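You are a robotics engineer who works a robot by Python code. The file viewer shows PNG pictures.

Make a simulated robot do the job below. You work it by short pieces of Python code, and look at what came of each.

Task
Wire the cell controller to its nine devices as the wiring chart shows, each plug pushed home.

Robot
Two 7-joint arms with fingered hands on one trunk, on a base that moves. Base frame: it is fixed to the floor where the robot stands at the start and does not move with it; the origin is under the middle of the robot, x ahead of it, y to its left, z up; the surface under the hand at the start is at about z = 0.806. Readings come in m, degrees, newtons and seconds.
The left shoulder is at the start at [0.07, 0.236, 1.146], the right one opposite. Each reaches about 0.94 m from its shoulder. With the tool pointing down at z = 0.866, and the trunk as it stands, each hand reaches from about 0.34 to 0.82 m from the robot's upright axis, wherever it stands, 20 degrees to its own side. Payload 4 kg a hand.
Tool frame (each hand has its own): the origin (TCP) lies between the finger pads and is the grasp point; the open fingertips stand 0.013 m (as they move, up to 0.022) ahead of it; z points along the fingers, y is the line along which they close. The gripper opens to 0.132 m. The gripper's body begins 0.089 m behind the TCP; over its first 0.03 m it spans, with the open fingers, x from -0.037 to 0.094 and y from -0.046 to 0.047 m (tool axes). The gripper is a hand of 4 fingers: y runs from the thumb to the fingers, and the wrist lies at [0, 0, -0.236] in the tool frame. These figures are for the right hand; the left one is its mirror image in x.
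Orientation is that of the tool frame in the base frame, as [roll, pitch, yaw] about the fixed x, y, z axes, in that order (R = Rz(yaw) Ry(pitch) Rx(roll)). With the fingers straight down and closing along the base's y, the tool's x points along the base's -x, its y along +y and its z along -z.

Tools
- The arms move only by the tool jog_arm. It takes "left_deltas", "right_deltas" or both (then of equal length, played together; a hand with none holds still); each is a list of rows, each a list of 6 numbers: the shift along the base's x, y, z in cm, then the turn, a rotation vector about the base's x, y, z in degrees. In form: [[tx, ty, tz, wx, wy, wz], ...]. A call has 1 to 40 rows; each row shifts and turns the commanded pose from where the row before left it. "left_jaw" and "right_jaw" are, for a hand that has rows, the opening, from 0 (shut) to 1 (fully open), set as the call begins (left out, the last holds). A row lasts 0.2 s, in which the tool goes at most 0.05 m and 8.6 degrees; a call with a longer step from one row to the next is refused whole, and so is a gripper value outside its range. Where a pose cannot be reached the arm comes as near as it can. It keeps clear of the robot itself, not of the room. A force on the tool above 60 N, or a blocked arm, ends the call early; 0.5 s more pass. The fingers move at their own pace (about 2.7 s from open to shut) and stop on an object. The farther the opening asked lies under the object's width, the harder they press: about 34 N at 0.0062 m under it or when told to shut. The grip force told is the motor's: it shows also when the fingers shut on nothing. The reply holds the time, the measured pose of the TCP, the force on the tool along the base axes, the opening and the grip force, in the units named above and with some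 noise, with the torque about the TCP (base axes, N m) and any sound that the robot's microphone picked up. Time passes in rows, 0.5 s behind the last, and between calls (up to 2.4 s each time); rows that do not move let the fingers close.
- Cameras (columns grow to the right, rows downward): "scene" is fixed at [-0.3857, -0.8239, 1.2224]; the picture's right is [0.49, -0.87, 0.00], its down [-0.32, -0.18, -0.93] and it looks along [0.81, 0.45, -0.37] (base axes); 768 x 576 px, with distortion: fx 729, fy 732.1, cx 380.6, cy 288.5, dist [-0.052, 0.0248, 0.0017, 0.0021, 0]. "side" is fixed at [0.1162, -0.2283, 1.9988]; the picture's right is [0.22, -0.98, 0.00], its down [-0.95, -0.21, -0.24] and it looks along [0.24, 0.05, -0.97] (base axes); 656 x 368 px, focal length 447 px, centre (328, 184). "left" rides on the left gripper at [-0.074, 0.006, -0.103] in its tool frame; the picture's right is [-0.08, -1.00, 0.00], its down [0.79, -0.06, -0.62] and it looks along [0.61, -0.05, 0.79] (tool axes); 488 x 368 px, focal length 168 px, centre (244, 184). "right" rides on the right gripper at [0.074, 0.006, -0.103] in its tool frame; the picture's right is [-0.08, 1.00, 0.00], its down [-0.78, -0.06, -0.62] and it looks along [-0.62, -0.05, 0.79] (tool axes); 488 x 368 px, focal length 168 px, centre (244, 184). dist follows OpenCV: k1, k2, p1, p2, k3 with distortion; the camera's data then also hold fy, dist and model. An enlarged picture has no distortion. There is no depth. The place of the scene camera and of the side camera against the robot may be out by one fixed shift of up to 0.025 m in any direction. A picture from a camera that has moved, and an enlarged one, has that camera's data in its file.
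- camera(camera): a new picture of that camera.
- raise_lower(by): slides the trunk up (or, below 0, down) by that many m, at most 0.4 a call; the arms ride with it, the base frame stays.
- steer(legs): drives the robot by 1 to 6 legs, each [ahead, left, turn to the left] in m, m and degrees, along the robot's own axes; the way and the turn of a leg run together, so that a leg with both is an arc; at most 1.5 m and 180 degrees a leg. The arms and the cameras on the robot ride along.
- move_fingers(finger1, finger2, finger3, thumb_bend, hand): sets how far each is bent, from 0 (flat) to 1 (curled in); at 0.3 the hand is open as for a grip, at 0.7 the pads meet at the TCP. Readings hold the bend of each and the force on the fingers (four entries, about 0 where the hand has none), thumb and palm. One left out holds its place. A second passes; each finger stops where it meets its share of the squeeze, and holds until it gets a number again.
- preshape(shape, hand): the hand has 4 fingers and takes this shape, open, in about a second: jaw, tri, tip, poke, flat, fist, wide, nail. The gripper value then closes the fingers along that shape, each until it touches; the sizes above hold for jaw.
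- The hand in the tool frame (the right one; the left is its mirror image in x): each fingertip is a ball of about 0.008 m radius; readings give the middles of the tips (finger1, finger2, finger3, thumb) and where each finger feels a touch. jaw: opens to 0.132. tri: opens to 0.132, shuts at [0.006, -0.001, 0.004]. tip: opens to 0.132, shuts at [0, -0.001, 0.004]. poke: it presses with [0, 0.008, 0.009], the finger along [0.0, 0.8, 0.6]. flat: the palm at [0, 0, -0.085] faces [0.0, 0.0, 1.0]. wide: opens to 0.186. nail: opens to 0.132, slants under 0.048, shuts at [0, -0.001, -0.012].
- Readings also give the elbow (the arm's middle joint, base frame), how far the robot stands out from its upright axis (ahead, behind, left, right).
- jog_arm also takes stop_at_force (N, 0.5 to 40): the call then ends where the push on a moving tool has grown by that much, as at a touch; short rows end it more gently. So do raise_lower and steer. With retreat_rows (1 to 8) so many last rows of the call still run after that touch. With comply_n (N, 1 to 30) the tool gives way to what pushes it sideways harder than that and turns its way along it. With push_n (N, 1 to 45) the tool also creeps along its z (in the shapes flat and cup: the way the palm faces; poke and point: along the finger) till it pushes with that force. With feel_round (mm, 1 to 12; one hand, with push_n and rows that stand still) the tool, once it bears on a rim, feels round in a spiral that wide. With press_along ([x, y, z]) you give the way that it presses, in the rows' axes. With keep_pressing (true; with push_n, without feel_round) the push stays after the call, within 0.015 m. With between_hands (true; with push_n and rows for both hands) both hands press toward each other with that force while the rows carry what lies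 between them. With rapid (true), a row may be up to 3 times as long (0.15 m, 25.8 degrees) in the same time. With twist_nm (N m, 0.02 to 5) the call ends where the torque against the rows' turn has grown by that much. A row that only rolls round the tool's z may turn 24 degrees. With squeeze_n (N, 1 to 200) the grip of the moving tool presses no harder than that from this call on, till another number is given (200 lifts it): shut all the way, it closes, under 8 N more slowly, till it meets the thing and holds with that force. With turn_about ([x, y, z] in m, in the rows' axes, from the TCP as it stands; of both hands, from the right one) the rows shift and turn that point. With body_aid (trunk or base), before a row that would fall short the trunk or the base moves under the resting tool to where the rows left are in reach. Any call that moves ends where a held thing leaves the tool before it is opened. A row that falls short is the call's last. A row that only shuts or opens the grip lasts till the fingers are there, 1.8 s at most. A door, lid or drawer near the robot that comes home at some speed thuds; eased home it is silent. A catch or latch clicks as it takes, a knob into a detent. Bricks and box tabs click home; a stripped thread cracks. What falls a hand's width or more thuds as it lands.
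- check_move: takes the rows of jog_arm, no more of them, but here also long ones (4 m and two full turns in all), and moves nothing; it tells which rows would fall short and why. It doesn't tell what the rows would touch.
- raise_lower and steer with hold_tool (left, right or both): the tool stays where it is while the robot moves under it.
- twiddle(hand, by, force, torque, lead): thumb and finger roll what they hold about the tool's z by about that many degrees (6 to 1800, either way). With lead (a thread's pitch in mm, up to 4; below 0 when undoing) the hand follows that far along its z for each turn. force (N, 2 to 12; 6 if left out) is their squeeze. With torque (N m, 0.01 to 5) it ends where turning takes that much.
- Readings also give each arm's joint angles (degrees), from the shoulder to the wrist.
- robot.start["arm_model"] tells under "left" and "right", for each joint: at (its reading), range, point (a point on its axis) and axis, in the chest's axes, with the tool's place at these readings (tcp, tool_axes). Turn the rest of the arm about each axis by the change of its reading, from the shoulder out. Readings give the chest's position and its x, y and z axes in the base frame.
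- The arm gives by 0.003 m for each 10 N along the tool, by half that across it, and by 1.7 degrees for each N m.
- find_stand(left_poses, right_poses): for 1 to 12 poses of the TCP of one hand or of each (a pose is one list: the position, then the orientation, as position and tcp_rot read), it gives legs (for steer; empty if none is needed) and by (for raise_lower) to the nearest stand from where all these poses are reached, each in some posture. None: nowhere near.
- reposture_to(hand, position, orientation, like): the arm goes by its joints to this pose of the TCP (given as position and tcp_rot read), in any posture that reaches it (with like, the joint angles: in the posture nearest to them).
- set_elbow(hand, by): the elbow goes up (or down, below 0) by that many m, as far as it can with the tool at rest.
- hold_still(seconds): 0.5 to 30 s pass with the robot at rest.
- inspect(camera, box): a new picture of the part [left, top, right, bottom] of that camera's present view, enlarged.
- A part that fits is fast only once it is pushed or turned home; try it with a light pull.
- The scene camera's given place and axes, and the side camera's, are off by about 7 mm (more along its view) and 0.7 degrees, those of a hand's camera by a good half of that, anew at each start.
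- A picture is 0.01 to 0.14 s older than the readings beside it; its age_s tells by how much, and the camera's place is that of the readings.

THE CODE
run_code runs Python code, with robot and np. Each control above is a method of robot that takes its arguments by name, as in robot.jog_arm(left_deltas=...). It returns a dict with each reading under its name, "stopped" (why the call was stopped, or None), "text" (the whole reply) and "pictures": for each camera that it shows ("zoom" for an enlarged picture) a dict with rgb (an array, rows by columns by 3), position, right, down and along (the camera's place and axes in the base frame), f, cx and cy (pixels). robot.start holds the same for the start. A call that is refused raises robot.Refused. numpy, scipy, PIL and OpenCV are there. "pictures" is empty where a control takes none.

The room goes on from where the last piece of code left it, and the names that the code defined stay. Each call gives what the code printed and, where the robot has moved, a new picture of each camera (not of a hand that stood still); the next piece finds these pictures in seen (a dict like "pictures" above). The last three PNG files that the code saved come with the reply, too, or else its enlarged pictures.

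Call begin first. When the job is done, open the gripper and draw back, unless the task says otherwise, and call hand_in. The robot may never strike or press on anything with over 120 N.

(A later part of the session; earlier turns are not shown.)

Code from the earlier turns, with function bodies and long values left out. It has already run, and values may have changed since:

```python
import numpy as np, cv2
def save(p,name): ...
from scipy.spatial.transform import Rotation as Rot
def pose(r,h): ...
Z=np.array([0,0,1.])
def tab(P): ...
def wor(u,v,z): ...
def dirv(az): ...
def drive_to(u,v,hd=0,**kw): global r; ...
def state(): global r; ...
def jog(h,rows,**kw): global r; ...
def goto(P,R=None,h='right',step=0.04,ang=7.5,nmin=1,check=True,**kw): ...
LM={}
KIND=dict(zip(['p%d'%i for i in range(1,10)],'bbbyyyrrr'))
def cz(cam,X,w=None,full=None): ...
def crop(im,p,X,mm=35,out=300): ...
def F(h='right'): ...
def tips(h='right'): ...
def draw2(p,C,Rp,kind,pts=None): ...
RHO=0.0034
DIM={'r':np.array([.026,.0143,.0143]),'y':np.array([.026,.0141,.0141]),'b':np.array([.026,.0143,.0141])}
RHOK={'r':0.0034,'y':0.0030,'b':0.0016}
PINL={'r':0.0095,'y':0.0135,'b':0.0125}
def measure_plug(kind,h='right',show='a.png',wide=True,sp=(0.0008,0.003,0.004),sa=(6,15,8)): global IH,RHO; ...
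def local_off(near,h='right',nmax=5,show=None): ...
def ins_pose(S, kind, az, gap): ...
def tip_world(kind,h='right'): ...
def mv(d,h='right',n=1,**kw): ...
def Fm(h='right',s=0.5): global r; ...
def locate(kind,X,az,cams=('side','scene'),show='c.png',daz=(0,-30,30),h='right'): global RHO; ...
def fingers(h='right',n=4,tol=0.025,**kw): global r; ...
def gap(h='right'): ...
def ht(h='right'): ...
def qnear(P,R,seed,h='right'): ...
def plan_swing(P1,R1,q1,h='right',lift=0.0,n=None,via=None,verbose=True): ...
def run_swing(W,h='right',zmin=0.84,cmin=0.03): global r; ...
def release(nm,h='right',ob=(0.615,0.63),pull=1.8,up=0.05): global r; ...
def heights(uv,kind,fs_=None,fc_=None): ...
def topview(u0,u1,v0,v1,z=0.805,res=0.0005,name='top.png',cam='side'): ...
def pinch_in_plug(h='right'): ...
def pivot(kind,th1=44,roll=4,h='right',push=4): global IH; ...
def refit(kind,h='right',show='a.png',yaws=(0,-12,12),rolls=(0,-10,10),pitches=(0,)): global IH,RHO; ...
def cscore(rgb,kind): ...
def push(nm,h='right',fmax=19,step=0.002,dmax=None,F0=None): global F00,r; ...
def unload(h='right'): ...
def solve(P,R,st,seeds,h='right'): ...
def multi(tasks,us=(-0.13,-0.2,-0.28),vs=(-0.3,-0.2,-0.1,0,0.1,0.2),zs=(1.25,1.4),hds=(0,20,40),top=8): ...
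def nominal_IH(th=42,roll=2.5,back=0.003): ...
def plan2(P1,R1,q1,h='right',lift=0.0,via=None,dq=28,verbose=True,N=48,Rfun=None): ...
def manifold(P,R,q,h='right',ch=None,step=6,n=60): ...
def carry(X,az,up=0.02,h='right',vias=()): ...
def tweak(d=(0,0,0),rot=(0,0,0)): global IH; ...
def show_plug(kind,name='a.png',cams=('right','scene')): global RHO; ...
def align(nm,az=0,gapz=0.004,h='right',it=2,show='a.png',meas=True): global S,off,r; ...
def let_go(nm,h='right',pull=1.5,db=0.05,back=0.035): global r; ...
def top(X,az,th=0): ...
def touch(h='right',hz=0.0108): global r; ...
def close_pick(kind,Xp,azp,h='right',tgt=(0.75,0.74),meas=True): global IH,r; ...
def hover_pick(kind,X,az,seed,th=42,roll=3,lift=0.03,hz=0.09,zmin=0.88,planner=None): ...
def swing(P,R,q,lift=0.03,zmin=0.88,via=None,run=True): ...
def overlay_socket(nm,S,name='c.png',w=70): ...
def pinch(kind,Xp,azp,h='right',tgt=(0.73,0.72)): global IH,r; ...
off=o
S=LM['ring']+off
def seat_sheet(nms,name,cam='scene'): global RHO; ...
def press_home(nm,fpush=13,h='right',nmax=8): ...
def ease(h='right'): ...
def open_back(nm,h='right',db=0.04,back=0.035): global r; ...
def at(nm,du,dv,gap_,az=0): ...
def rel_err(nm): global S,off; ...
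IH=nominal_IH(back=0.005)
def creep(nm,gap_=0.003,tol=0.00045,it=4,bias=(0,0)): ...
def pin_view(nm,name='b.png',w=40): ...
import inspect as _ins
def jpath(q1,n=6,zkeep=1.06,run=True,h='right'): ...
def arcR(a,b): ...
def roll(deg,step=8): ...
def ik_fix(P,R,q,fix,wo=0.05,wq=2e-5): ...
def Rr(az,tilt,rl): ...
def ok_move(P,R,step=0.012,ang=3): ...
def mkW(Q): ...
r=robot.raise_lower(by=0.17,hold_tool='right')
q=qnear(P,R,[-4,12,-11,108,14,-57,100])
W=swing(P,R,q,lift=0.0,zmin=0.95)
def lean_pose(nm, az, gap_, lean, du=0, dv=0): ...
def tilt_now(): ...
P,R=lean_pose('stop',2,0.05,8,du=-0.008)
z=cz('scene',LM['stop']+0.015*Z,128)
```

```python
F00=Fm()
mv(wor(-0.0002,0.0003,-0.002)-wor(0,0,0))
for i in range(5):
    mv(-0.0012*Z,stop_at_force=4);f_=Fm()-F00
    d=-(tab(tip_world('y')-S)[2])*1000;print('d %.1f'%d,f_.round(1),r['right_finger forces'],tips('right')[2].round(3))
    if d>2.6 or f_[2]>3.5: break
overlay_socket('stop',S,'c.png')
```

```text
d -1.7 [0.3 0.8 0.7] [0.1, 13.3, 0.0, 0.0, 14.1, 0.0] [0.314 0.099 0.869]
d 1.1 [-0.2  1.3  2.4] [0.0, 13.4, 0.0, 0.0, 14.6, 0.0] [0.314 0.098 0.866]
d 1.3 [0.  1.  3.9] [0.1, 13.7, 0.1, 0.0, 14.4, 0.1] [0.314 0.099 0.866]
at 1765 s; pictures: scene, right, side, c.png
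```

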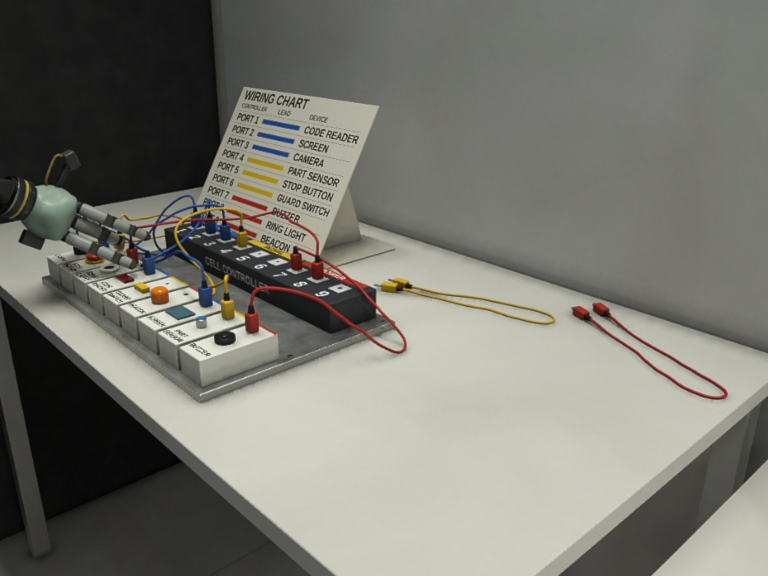

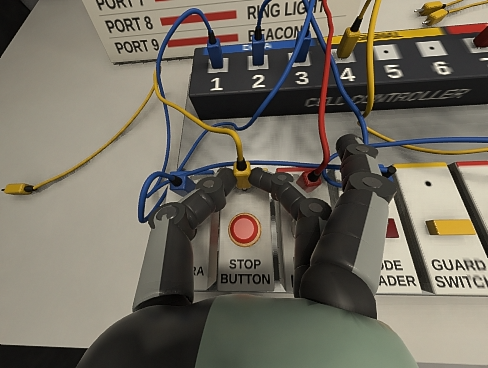

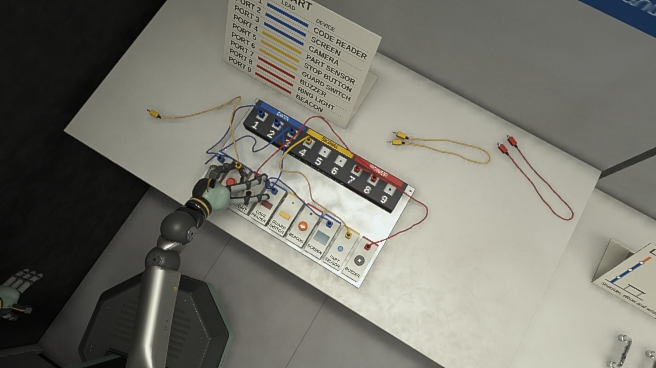

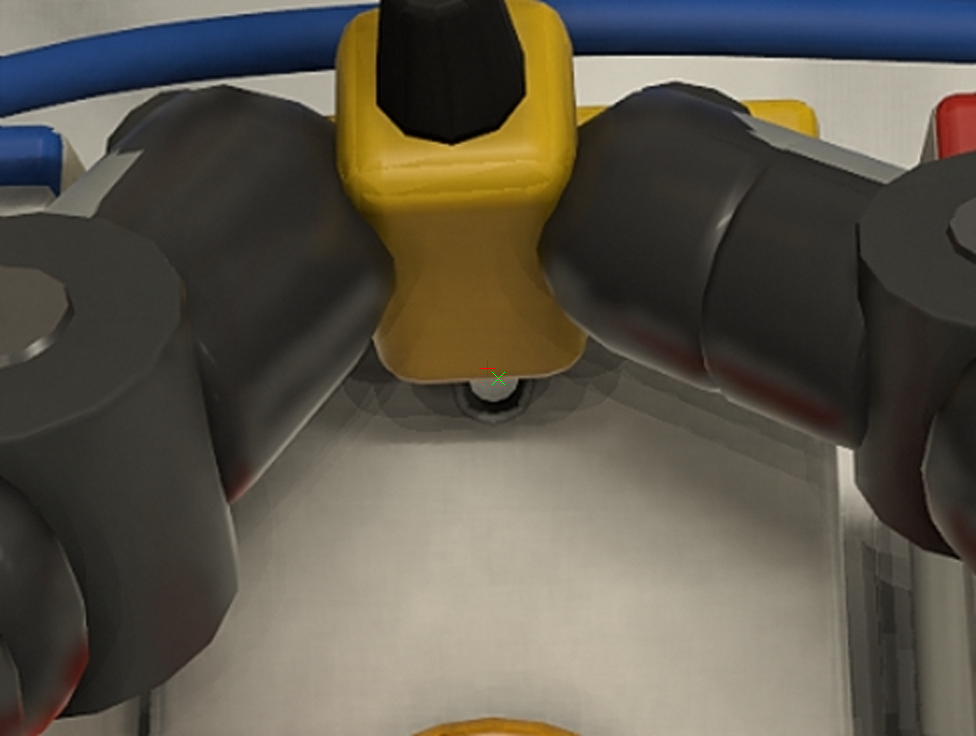

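```python
def pivot(deg,az,shift=(0,0,0),n=2):
    P,R=pose(r,'right');t=np.array(r['right_fingertips']);c=R@((t[1]+t[3])/2)
    w=dirv(az+90)*deg/n;d=(wor(*shift)-wor(0,0,0))*100/n
    jog('right',[[float(x) for x in np.r_[d,w]]]*n,turn_about=[float(x) for x in c])
def pinch_w():
    P,R=pose(r,'right');t=np.array(r['right_fingertips']);return P+R@((t[1]+t[3])/2)
mv(wor(-0.002,0,0)-wor(0,0,0));print((Fm()-F00).round(1),(tab(pinch_w()-LM['stop'])*1000).round(1))
for i in range(3):
    pivot(4,2,shift=(-0.0007,0,0));f_=Fm()-F00
    print('tilt %.1f'%tilt_now(),f_.round(1),(tab(pinch_w()-LM['stop'])*1000).round(1),r['right_finger forces'])
    if np.abs(f_).max()>7: break
measure_plug('y',wide=True);overlay_socket('stop',S,'c.png')
```

```text
[-0.3  1.1  3.6] [-0.1  1.3 28.4]
tilt 53.4 [1.  1.1 3.6] [-1.1  0.9 26.3] [0.0, 13.4, 0.0, 0.0, 14.5, 0.0]
tilt 49.4 [0.9 1.1 3.1] [-0.7  0.8 26.1] [0.0, 13.6, 0.0, 0.0, 14.5, 0.0]
tilt 45.4 [1.3 0.7 3. ] [-1.5  1.  25.7] [0.0, 13.7, 0.1, 0.1, 14.1, 0.0]
fit 1 d [-0.7 -0.2 -2. ] rot [ 0.1 15.1 -0.7] off [] rms 0.189
in hand [ 0.3  1.5 11.1] phi 50.1 axis [-0.082  0.009 -0.997]
at 1770 s; pictures: scene, right, side, a.png, c.png
```

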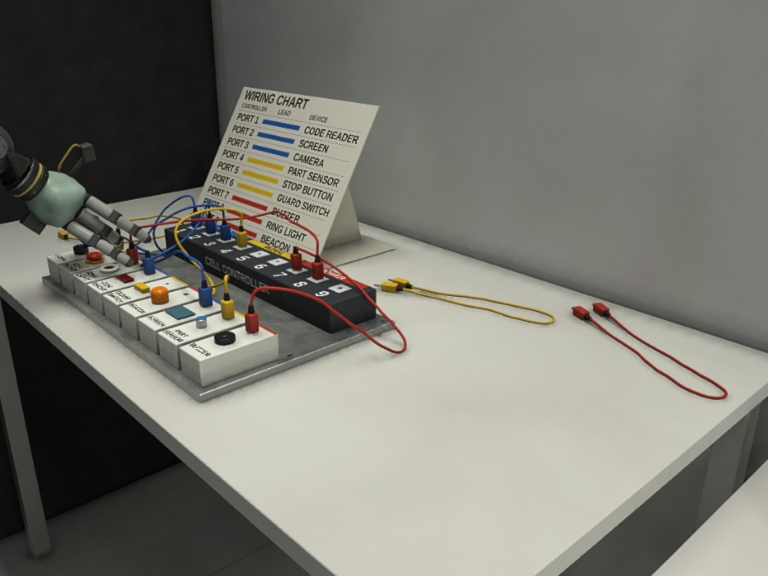

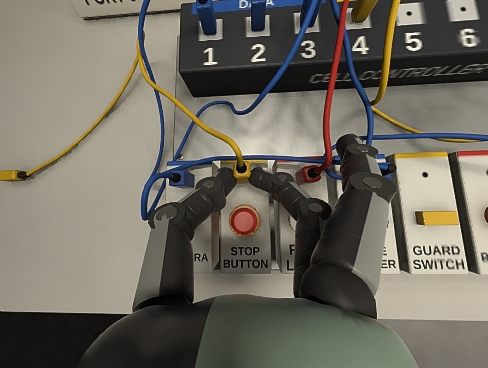

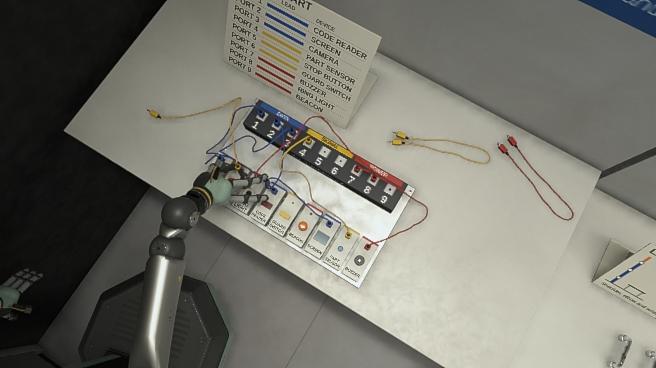

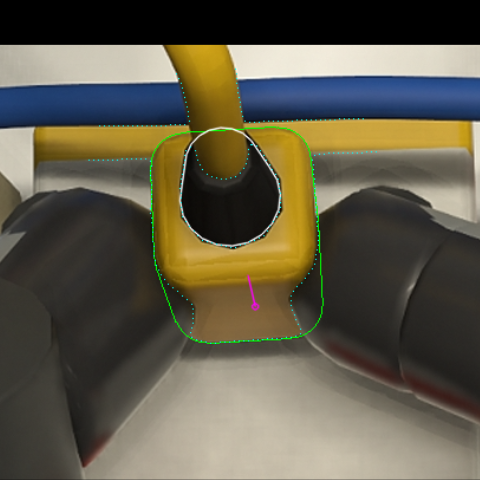

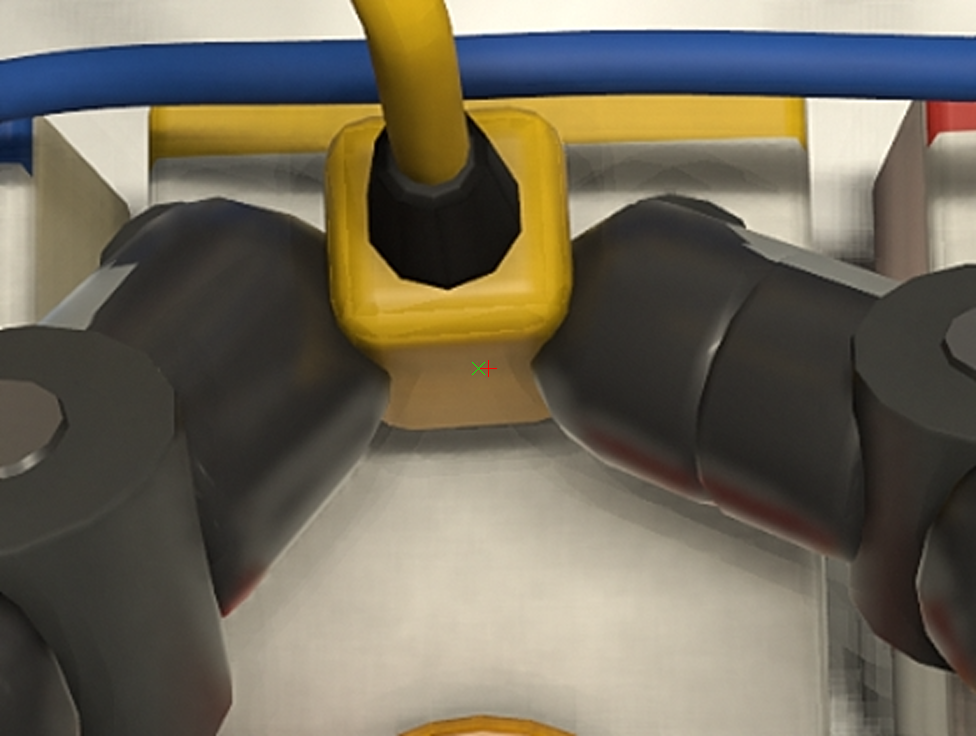

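```python
for i in range(2):
    pivot(2.5,2,shift=(-0.0012,0,0));f_=Fm()-F00
    print('tilt %.1f'%tilt_now(),f_.round(1),(tab(pinch_w()-LM['stop'])*1000).round(1),r['right_finger forces'])
measure_plug('y',wide=False,sp=(0.0003,0.003,0.004));print((tab(tip_world('y')-S)*1000).round(1),tips('right').round(3))
z=cz('scene',LM['stop']+0.015*Z,128);save(z,'b.png')
```

```text
tilt 42.8 [1.7 1.1 1.6] [-2.2  0.3 27.5] [0.1, 13.5, 0.1, 0.0, 14.2, 0.0]
tilt 40.4 [1.8 0.8 2.7] [-4.4 -0.6 26.4] [0.1, 13.5, 0.1, 0.0, 14.6, 0.0]
fit 1 d [-0.2 -0.  -1.1] rot [-0.3  9.7  0.1] off [] rms 0.183
in hand [ 1.2  1.5 11.8] phi 40.4 axis [-0.     0.011 -1.   ]
[ 0.  -0.7 -3.5] [[0.353 0.125 0.891]
 [0.333 0.189 0.876]
 [0.308 0.098 0.873]
 [0.333 0.216 0.875]]
at 1772 s; pictures: scene, right, side, a.png, b.png
```

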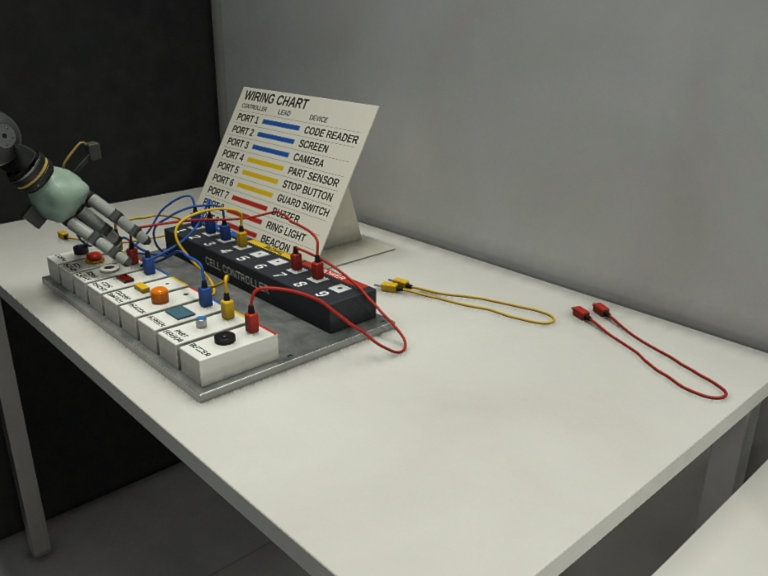

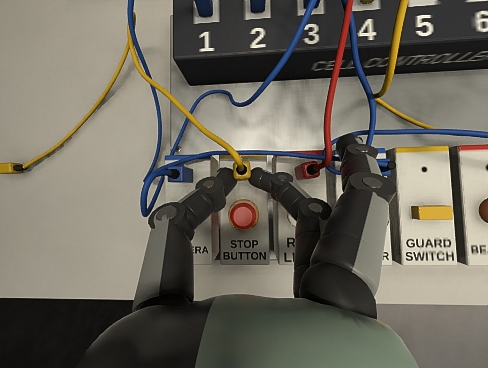

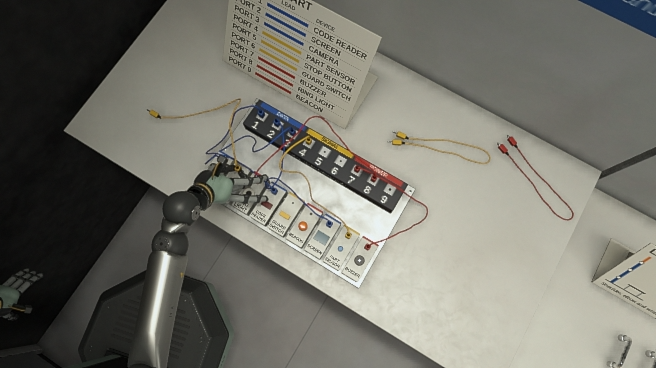

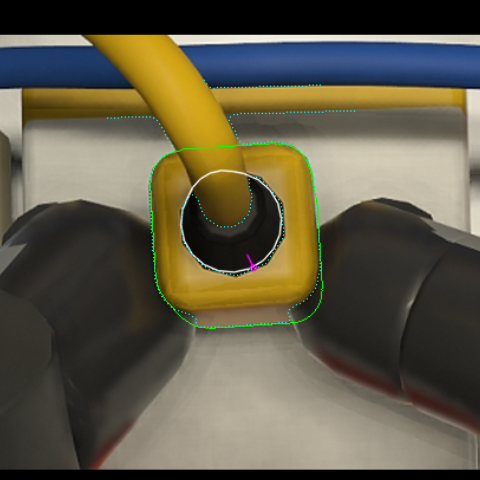

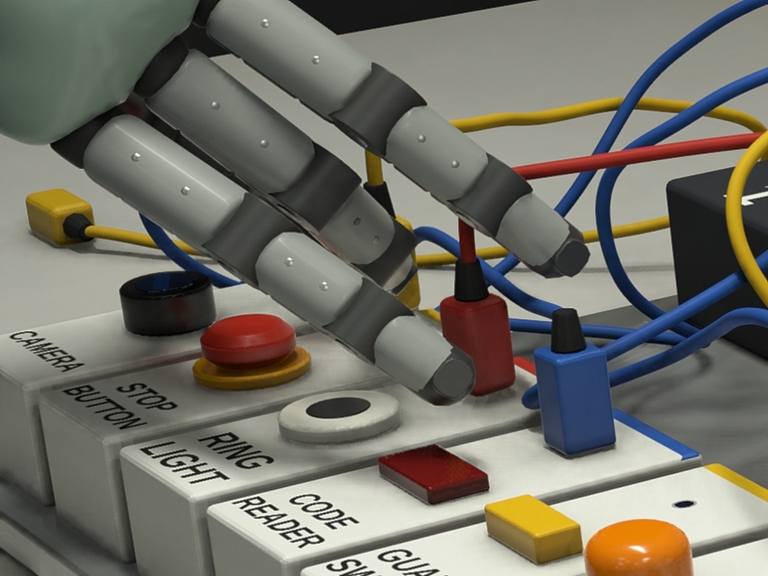

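```python
pivot(2.5,2);measure_plug('y',wide=False,sp=(0.0003,0.003,0.004))
ok=push('stop',fmax=17,F0=F00)
if ok: press_home('stop',12.5);ease()
z=cz('scene',LM['stop']+0.015*Z,128);save(z,'b.png')
```

```text
fit 1 d [-0.2 -0.1 -0.1] rot [-0.3  0.7 -0.1] off [] rms 0.18
in hand [ 1.4  1.4 11.7] phi 39.7 axis [-0.031  0.011 -0.999]
  d 4.7 [1.2 1.3 4.2] [0.0, 13.4, 0.0, 0.1, 14.9, 0.0] gap 10.4
  d 5.6 [1.7 1.4 3.4] [0.0, 13.5, 0.0, 0.0, 14.7, 0.1] gap 10.4
  d 6.6 [0.6 0.7 4.2] [0.1, 13.5, 0.0, 0.0, 14.8, 0.0] gap 10.4
  d 8.2 [0.6 0.9 6.8] [0.1, 14.1, 0.0, 0.1, 15.2, 0.0] gap 10.4
  d 9.5 [0.3 0.  8.4] [0.0, 15.0, 0.0, 0.0, 15.0, 0.0] gap 10.4
  d 9.9 [-0.1  0.5  9.9] [0.0, 15.0, 0.0, 0.1, 15.8, 0.0] gap 10.4
  d 10.9 [-0.5  0.  11.3] [0.1, 15.5, 0.0, 0.1, 15.5, 0.1] gap 10.4
>> heard: snap
  d 14.3 [-0.4  1.3 10.1] [0.1, 15.2, 0.0, 0.1, 16.4, 0.0] gap 10.4
SNAP
  press [-0.4  1.4  9.9] z 19.1 [0.1, 15.2, 0.0, 0.0, 16.3, 0.1]
  press [ 0.3  1.2 12.2] z 18.9 [0.0, 15.2, 0.0, 0.0, 16.5, 0.1]
  press [ 1.   1.3 14.1] z 18.7 [0.1, 15.6, 0.0, 0.0, 16.9, 0.0]
eased [0.5 0.8 0.1]
at 1790 s; pictures: scene, right, side, a.png, b.png
```

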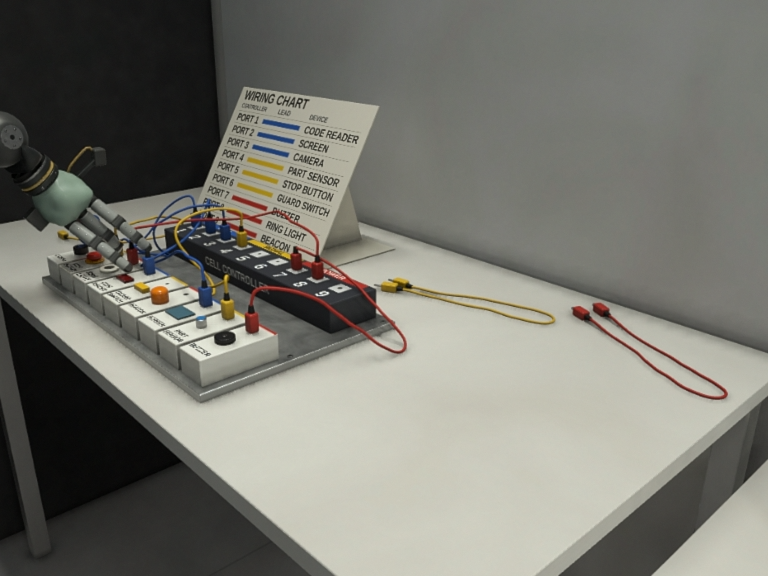

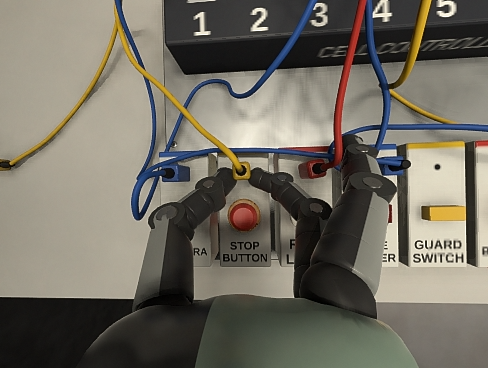

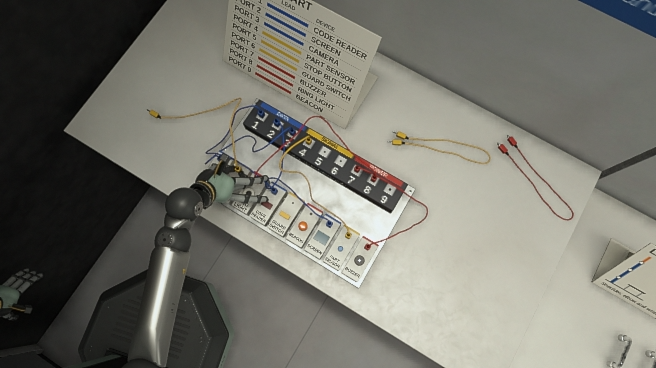

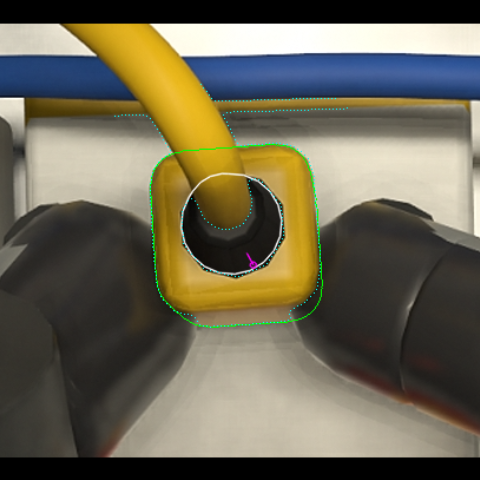

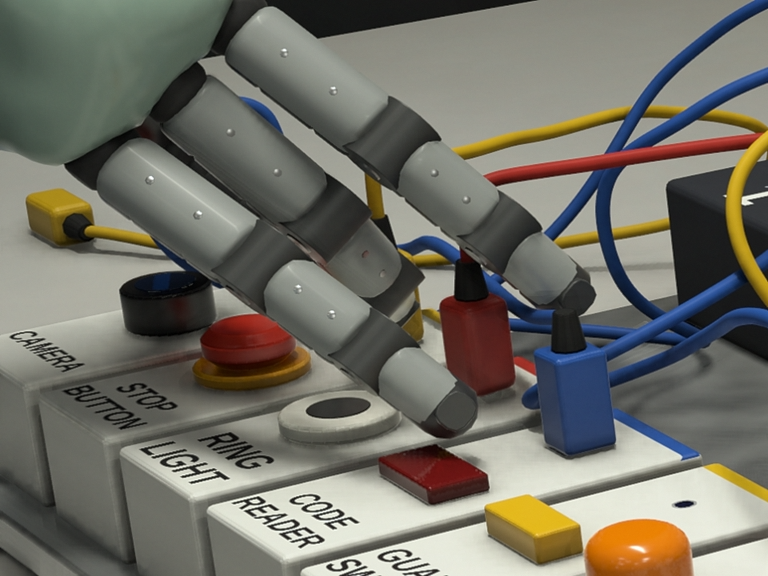

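```python
open_back('stop')
mv(0.12*Z+wor(-0.03,0,0)-wor(0,0,0),n=6,stop_at_force=4);print(r['stopped'],F())
seat_sheet(['stop','ring','camera'],'a.png')
topview(0.18,0.62,0.1,0.72,res=0.0006,name='top.png')
X,az=locate('y',wor(0.345,0.515,0.808),135,show='b.png')
```

```text
gap 0.021 [0.1, 0.0, 0.1, 0.0, 0.1, 0.1] [0.26, 0.64, 0.01, 0.65]
[0.1 0.3 0.5] None
None [-0.9 -0.6 -0.2]
plug y 2 [0.3442 0.5183 0.8079] 135.8 rms 0.269
at 1799 s; pictures: scene, right, side, a.png, top.png, b.png
```

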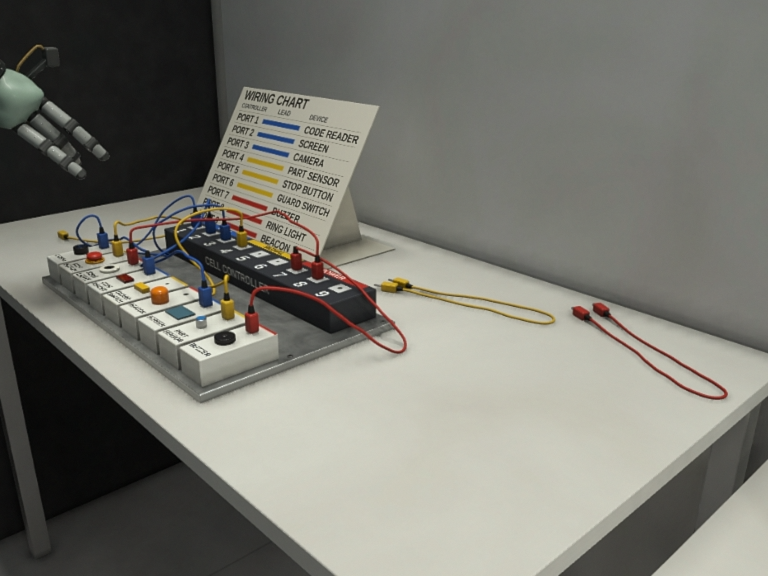

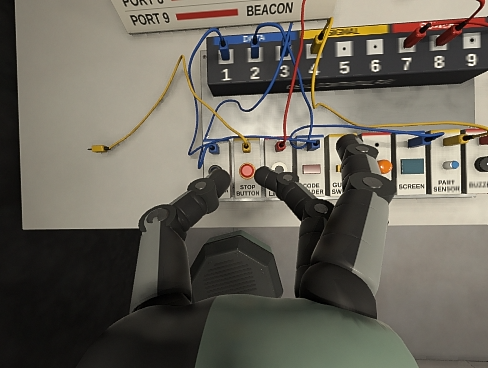

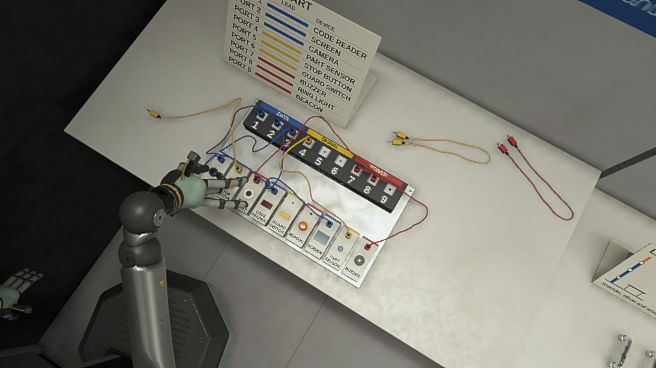

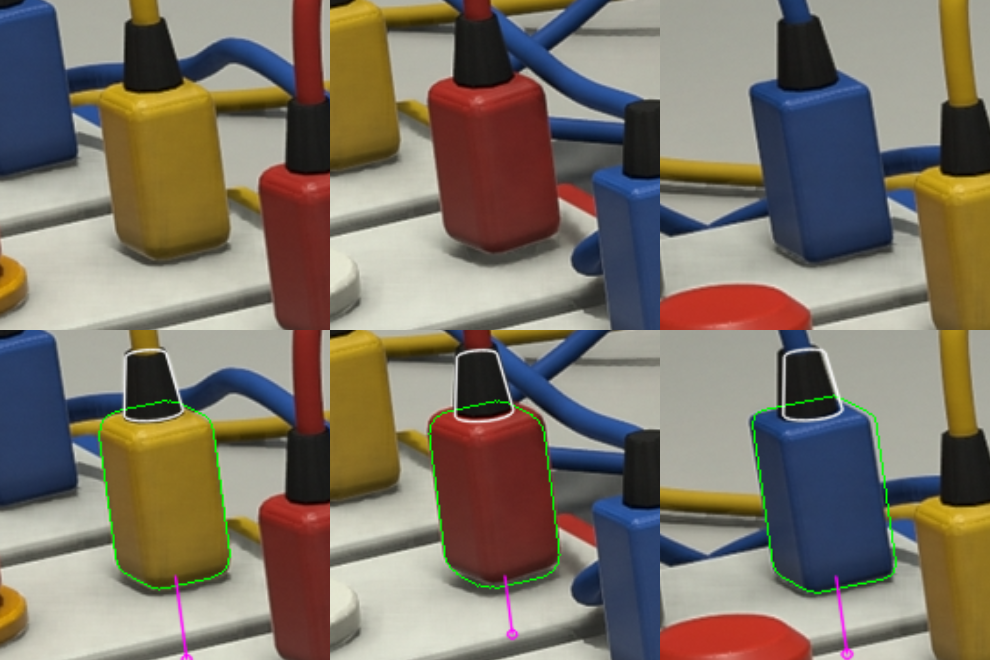

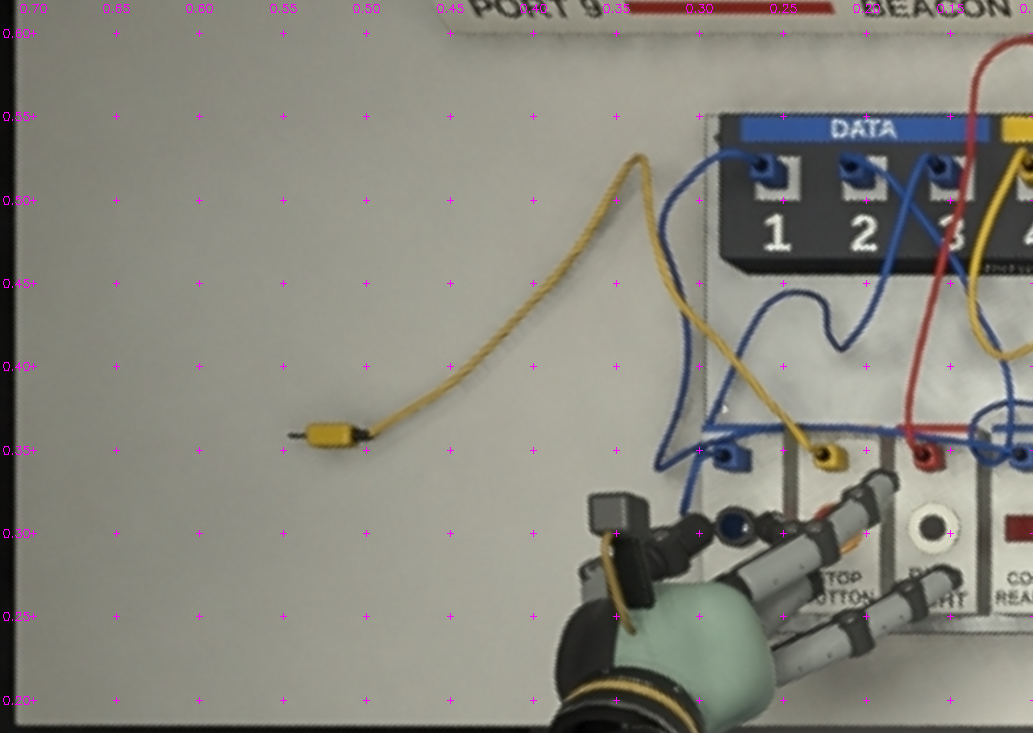

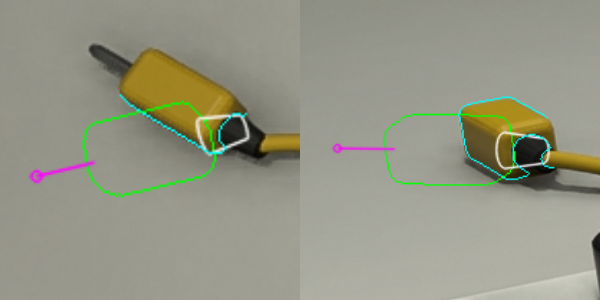

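```python
X,az=locate('y',wor(0.358,0.52,0.808),90,show=None);TW=(X,az)
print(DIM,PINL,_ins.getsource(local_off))
def set_IH(phi=38,up=0.004):
    global IH
    a=np.radians(phi);ax=np.array([-np.sin(a),0,np.cos(a)]);y=np.array([0,1.,0])
    IH=(np.array([0,0.0003,0.0047])+ax*up,np.c_[ax,y,np.cross(ax,y)])
def re_pose(nm,az=0): return ins_pose(LM[nm]+off,KIND[nm],az,-PINL[KIND[nm]]+0.001)
fingers(finger3=1.0,finger1=0.26,n=6);fingers(finger2=0.635,thumb_bend=0.65);print(gap('right'),r['right_fingertips'])
set_IH(38);off=np.zeros(3)
P,R=re_pose('ring');goto(P-0.05*R[:,2]+0.015*Z,R,step=0.015,stop_at_force=4)
state();o=local_off('ring');print(o)
if o is not None: off=o
z=cz('scene',LM['ring']+0.025*Z,128);save(z,'b.png')
```

```text
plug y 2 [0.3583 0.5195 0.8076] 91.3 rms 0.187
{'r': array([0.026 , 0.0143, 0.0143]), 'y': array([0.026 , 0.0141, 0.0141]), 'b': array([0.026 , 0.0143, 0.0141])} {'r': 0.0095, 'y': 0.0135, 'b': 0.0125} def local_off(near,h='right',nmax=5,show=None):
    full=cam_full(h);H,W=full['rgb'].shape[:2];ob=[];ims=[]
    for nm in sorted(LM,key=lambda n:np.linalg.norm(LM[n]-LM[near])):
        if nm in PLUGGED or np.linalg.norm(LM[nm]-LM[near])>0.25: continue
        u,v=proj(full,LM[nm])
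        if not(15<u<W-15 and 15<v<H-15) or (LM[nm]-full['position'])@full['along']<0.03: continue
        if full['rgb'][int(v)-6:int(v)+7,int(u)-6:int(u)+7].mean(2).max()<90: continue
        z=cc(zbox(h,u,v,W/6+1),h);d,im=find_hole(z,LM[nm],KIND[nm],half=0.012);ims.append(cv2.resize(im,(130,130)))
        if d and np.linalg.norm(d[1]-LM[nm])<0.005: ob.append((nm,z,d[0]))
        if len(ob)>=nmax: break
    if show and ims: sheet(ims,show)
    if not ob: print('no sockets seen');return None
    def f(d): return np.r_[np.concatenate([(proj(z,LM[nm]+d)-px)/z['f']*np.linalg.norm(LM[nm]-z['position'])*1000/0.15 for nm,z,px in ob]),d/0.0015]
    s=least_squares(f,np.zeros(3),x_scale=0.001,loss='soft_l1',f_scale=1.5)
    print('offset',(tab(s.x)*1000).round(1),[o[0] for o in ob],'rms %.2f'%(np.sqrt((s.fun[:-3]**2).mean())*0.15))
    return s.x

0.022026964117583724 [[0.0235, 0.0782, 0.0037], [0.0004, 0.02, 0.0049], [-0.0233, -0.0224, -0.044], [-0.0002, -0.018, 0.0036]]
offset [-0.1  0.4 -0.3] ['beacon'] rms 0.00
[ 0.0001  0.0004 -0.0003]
at 1810 s; pictures: scene, right, side, b.png
```

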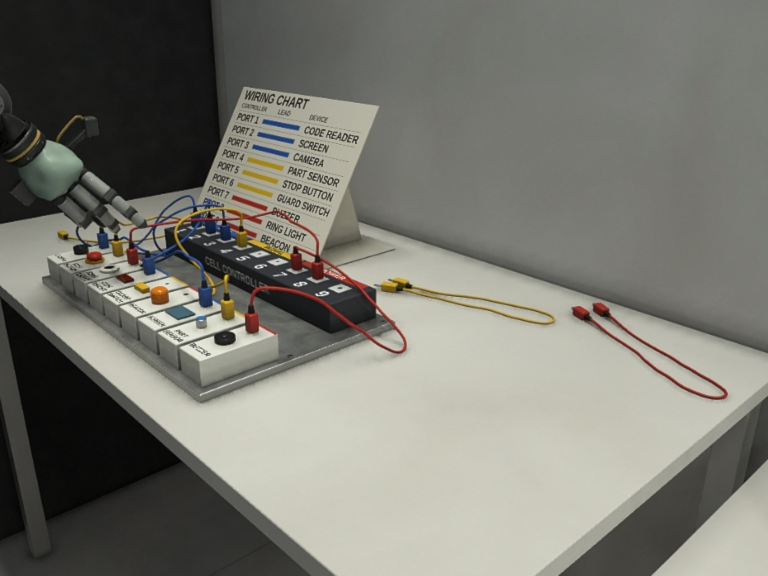

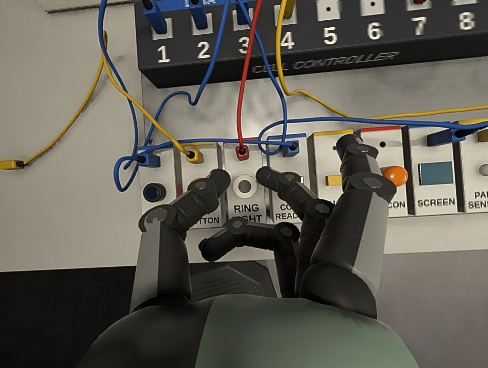

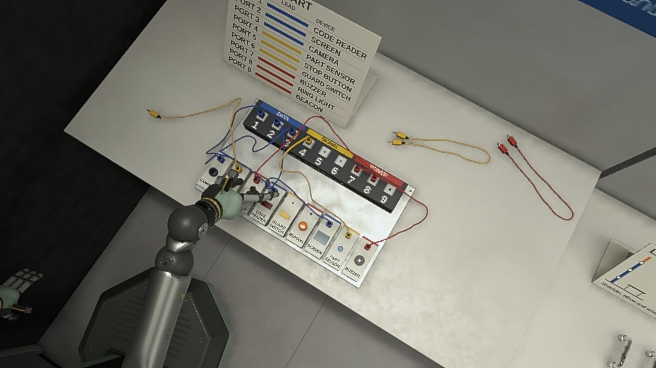

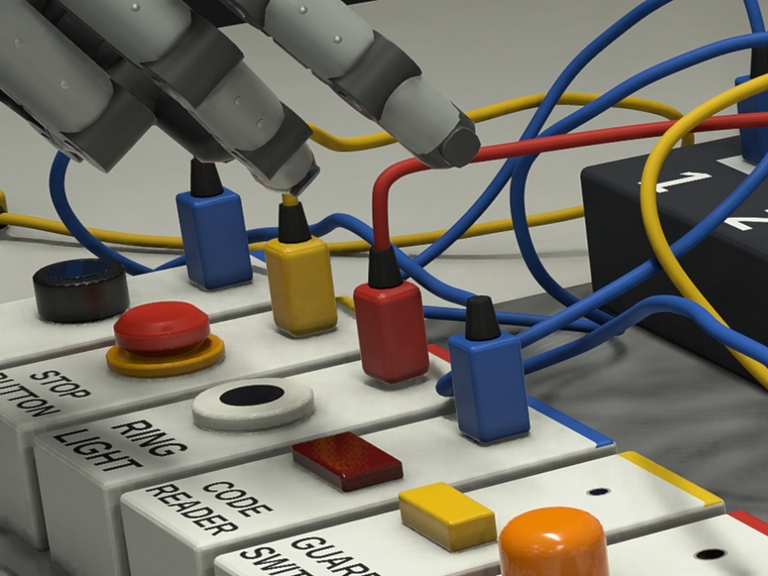

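```python
fingers(finger1=0.15)
def re_approach(nm,az=0):
    P,R=re_pose(nm,az)
    goto(P-0.03*R[:,2],R,step=0.008,stop_at_force=3,check=False)
    if r['stopped']: print('touched',F(),r['right_finger forces']);return False
    goto(P,R,step=0.005,stop_at_force=3,check=False);print(r['stopped'],F(),r['right_finger forces'])
    save(cz('right',LM[nm]+0.02*Z,110),'a.png');save(cz('scene',LM[nm]+0.02*Z,128),'b.png')
    return not r['stopped']
re_approach('ring')
```

```text
None [ 0.2  0.4 -0.7] [0.0, 0.0, 0.0, 0.1, 0.1, 0.1]
at 1814 s; pictures: scene, right, side, a.png, b.png
```

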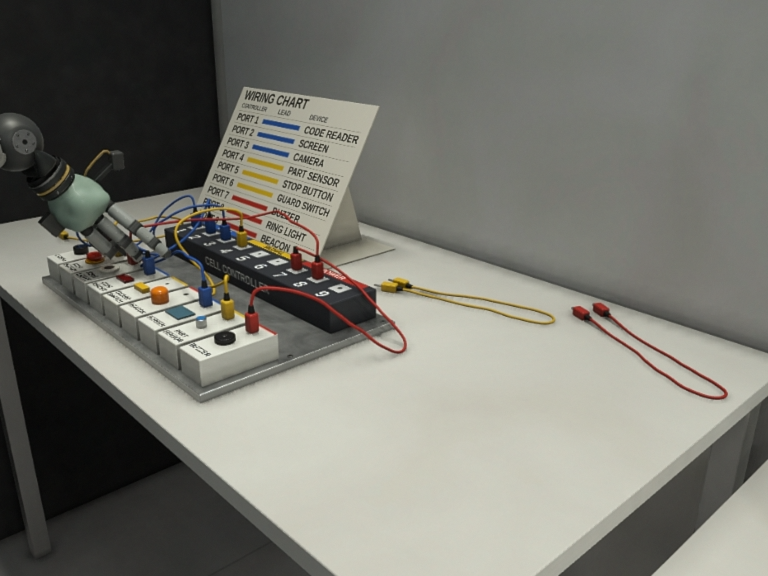

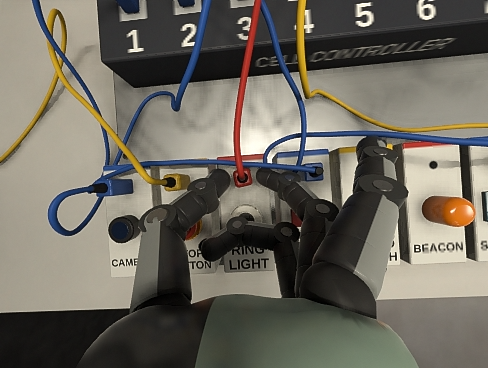

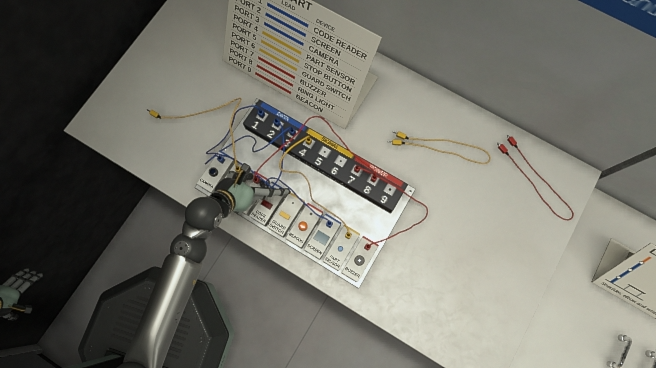

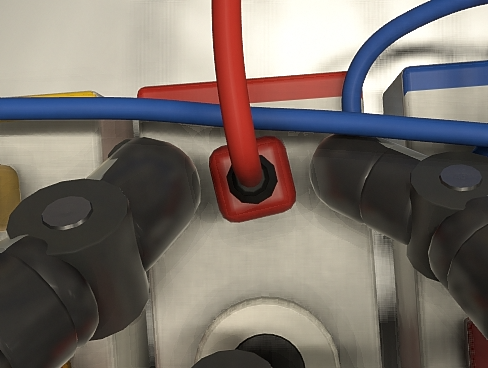

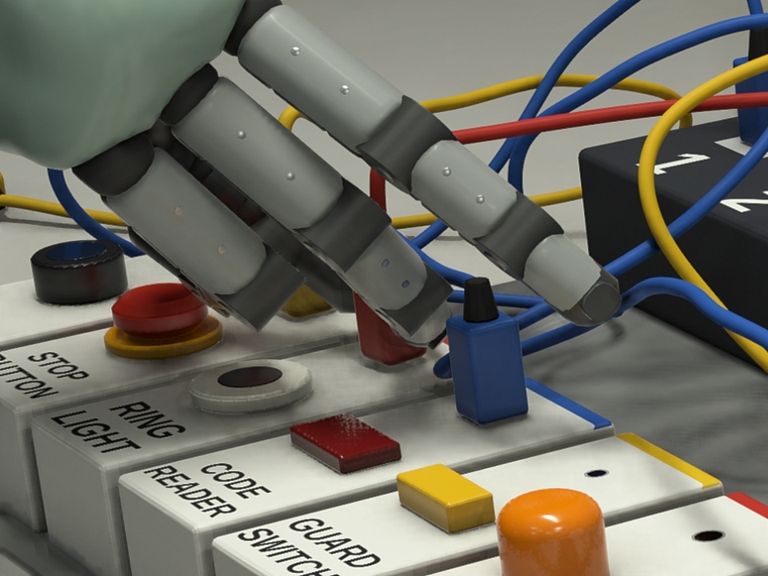

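```python
def re_press(nm,az=0):
    global F00,r
    F00=Fm()
    r=robot.move_fingers(hand='right',finger2=0.69,thumb_bend=0.70);print(r['right_finger forces'],(Fm()-F00).round(1))
    r=robot.move_fingers(hand='right',finger2=0.745,thumb_bend=0.735)
    for i in range(3):
        f_=Fm()-F00;print(' closed',r['right_finger forces'],f_.round(1))
        if np.hypot(f_[0],f_[1])<2.0: break
        mv(wor(*(np.clip(f_[:2]/3000,-0.001,0.001)),0)-wor(0,0,0))
    press_home(nm,12.5);ease()
mv(wor(0,0.0006,0)-wor(0,0,0))
re_press('ring');open_back('ring');seat_sheet(['stop','ring','code'],'a.png')
```

```text
[0.0, 12.3, 0.0, 0.0, 13.9, 0.0] [0.1 2.  2. ]
 closed [0.0, 11.8, 0.0, 0.1, 16.5, 0.0] [ 1.5  5.4 -0.1]
 closed [0.0, 12.2, 0.1, 0.0, 15.6, 0.0] [ 1.7  3.9 -0. ]
 closed [0.0, 12.3, 0.0, 0.1, 15.3, 0.1] [1.6 3.5 0.1]
  press [0.7 0.8 1.3] z 21.4 [0.0, 12.8, 0.1, 0.1, 14.4, 0.0]
  press [1.4 2.  3.6] z 21.2 [0.0, 12.7, 0.0, 0.1, 15.4, 0.0]
  press [0.7 2.1 4.5] z 20.7 [0.0, 13.0, 0.0, 0.0, 15.7, 0.1]
  press [1.  2.9 6.5] z 18.4 [0.0, 13.1, 0.0, 0.1, 16.6, 0.0]
  press [1.2 3.2 8.8] z 19.3 [0.0, 13.2, 0.0, 0.1, 17.7, 0.1]
  press [ 0.8  4.2 11.3] z 18.0 [0.1, 13.1, 0.1, 0.0, 19.6, 0.1]
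  press [ 1.6  5.2 11.5] z 17.6 [0.1, 13.1, 0.1, 0.0, 20.3, 0.0]
  press [ 2.   5.8 13.2] z 17.5 [0.0, 12.9, 0.0, 0.1, 20.5, 0.0]
eased [3.6 4.5 1.2]
gap 0.0258 [0.1, 0.0, 0.0, 0.1, 0.1, 0.0] [0.15, 0.57, 1.0, 0.67]
[ 0.2  0.1 -0.1] None
at 1838 s; pictures: scene, right, side, a.png
```

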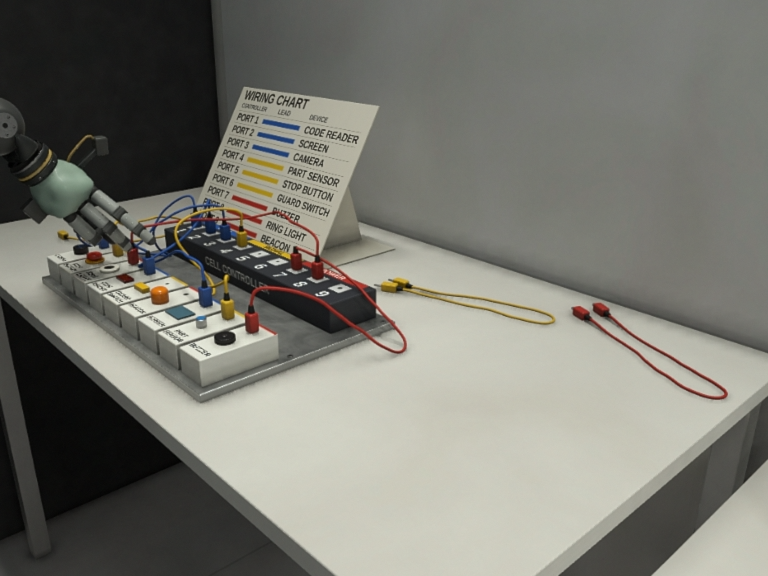

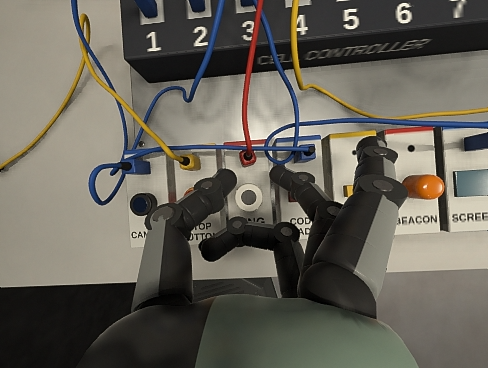

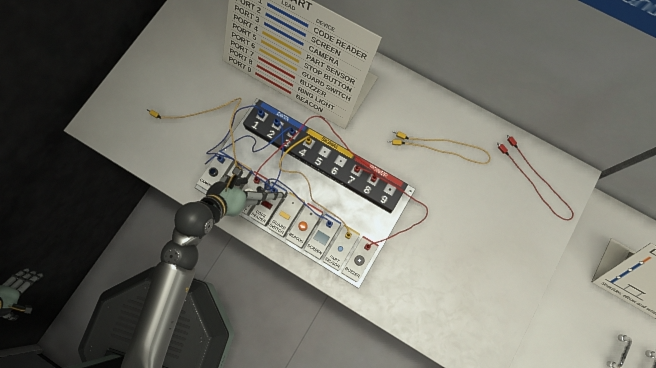

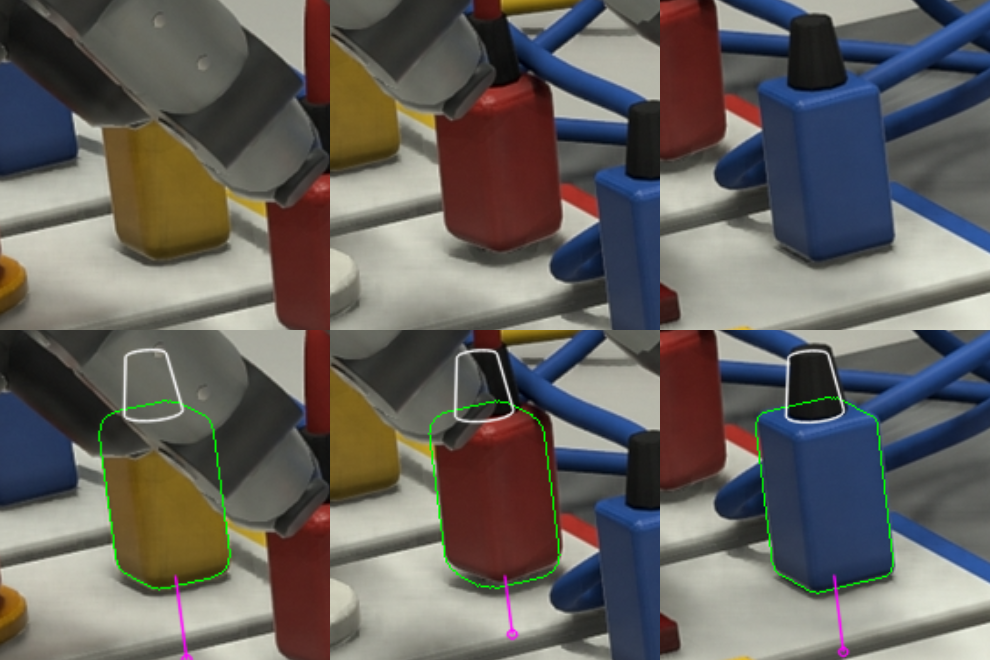

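```python
mv(0.10*Z+wor(-0.04,0,0)-wor(0,0,0),n=6,stop_at_force=4)
def seat_big(nms,name,mm=22,out=480):
    ims=[]
    for nm in nms:
        kind=KIND[nm];global RHO;RHO=RHOK[kind]
        C=LM[nm]+Z*DIM[kind][0]/2;Rp=np.c_[-Z,np.cross(-dirv(0),-Z),-dirv(0)]
        z=cz('scene',C);ims.append(np.vstack([crop(z['rgb'],z,C,mm=mm,out=out),crop(draw2(z,C,Rp,kind),z,C,mm=mm,out=out)]))
    save(np.hstack(ims),name)
seat_big(['ring','buzzer','p7','p8'],'a.png',out=380)
seat_big(['code','screen','camera','p3'],'b.png',out=380)
```

```text
at 1843 s; pictures: scene, right, side, a.png, b.png
```

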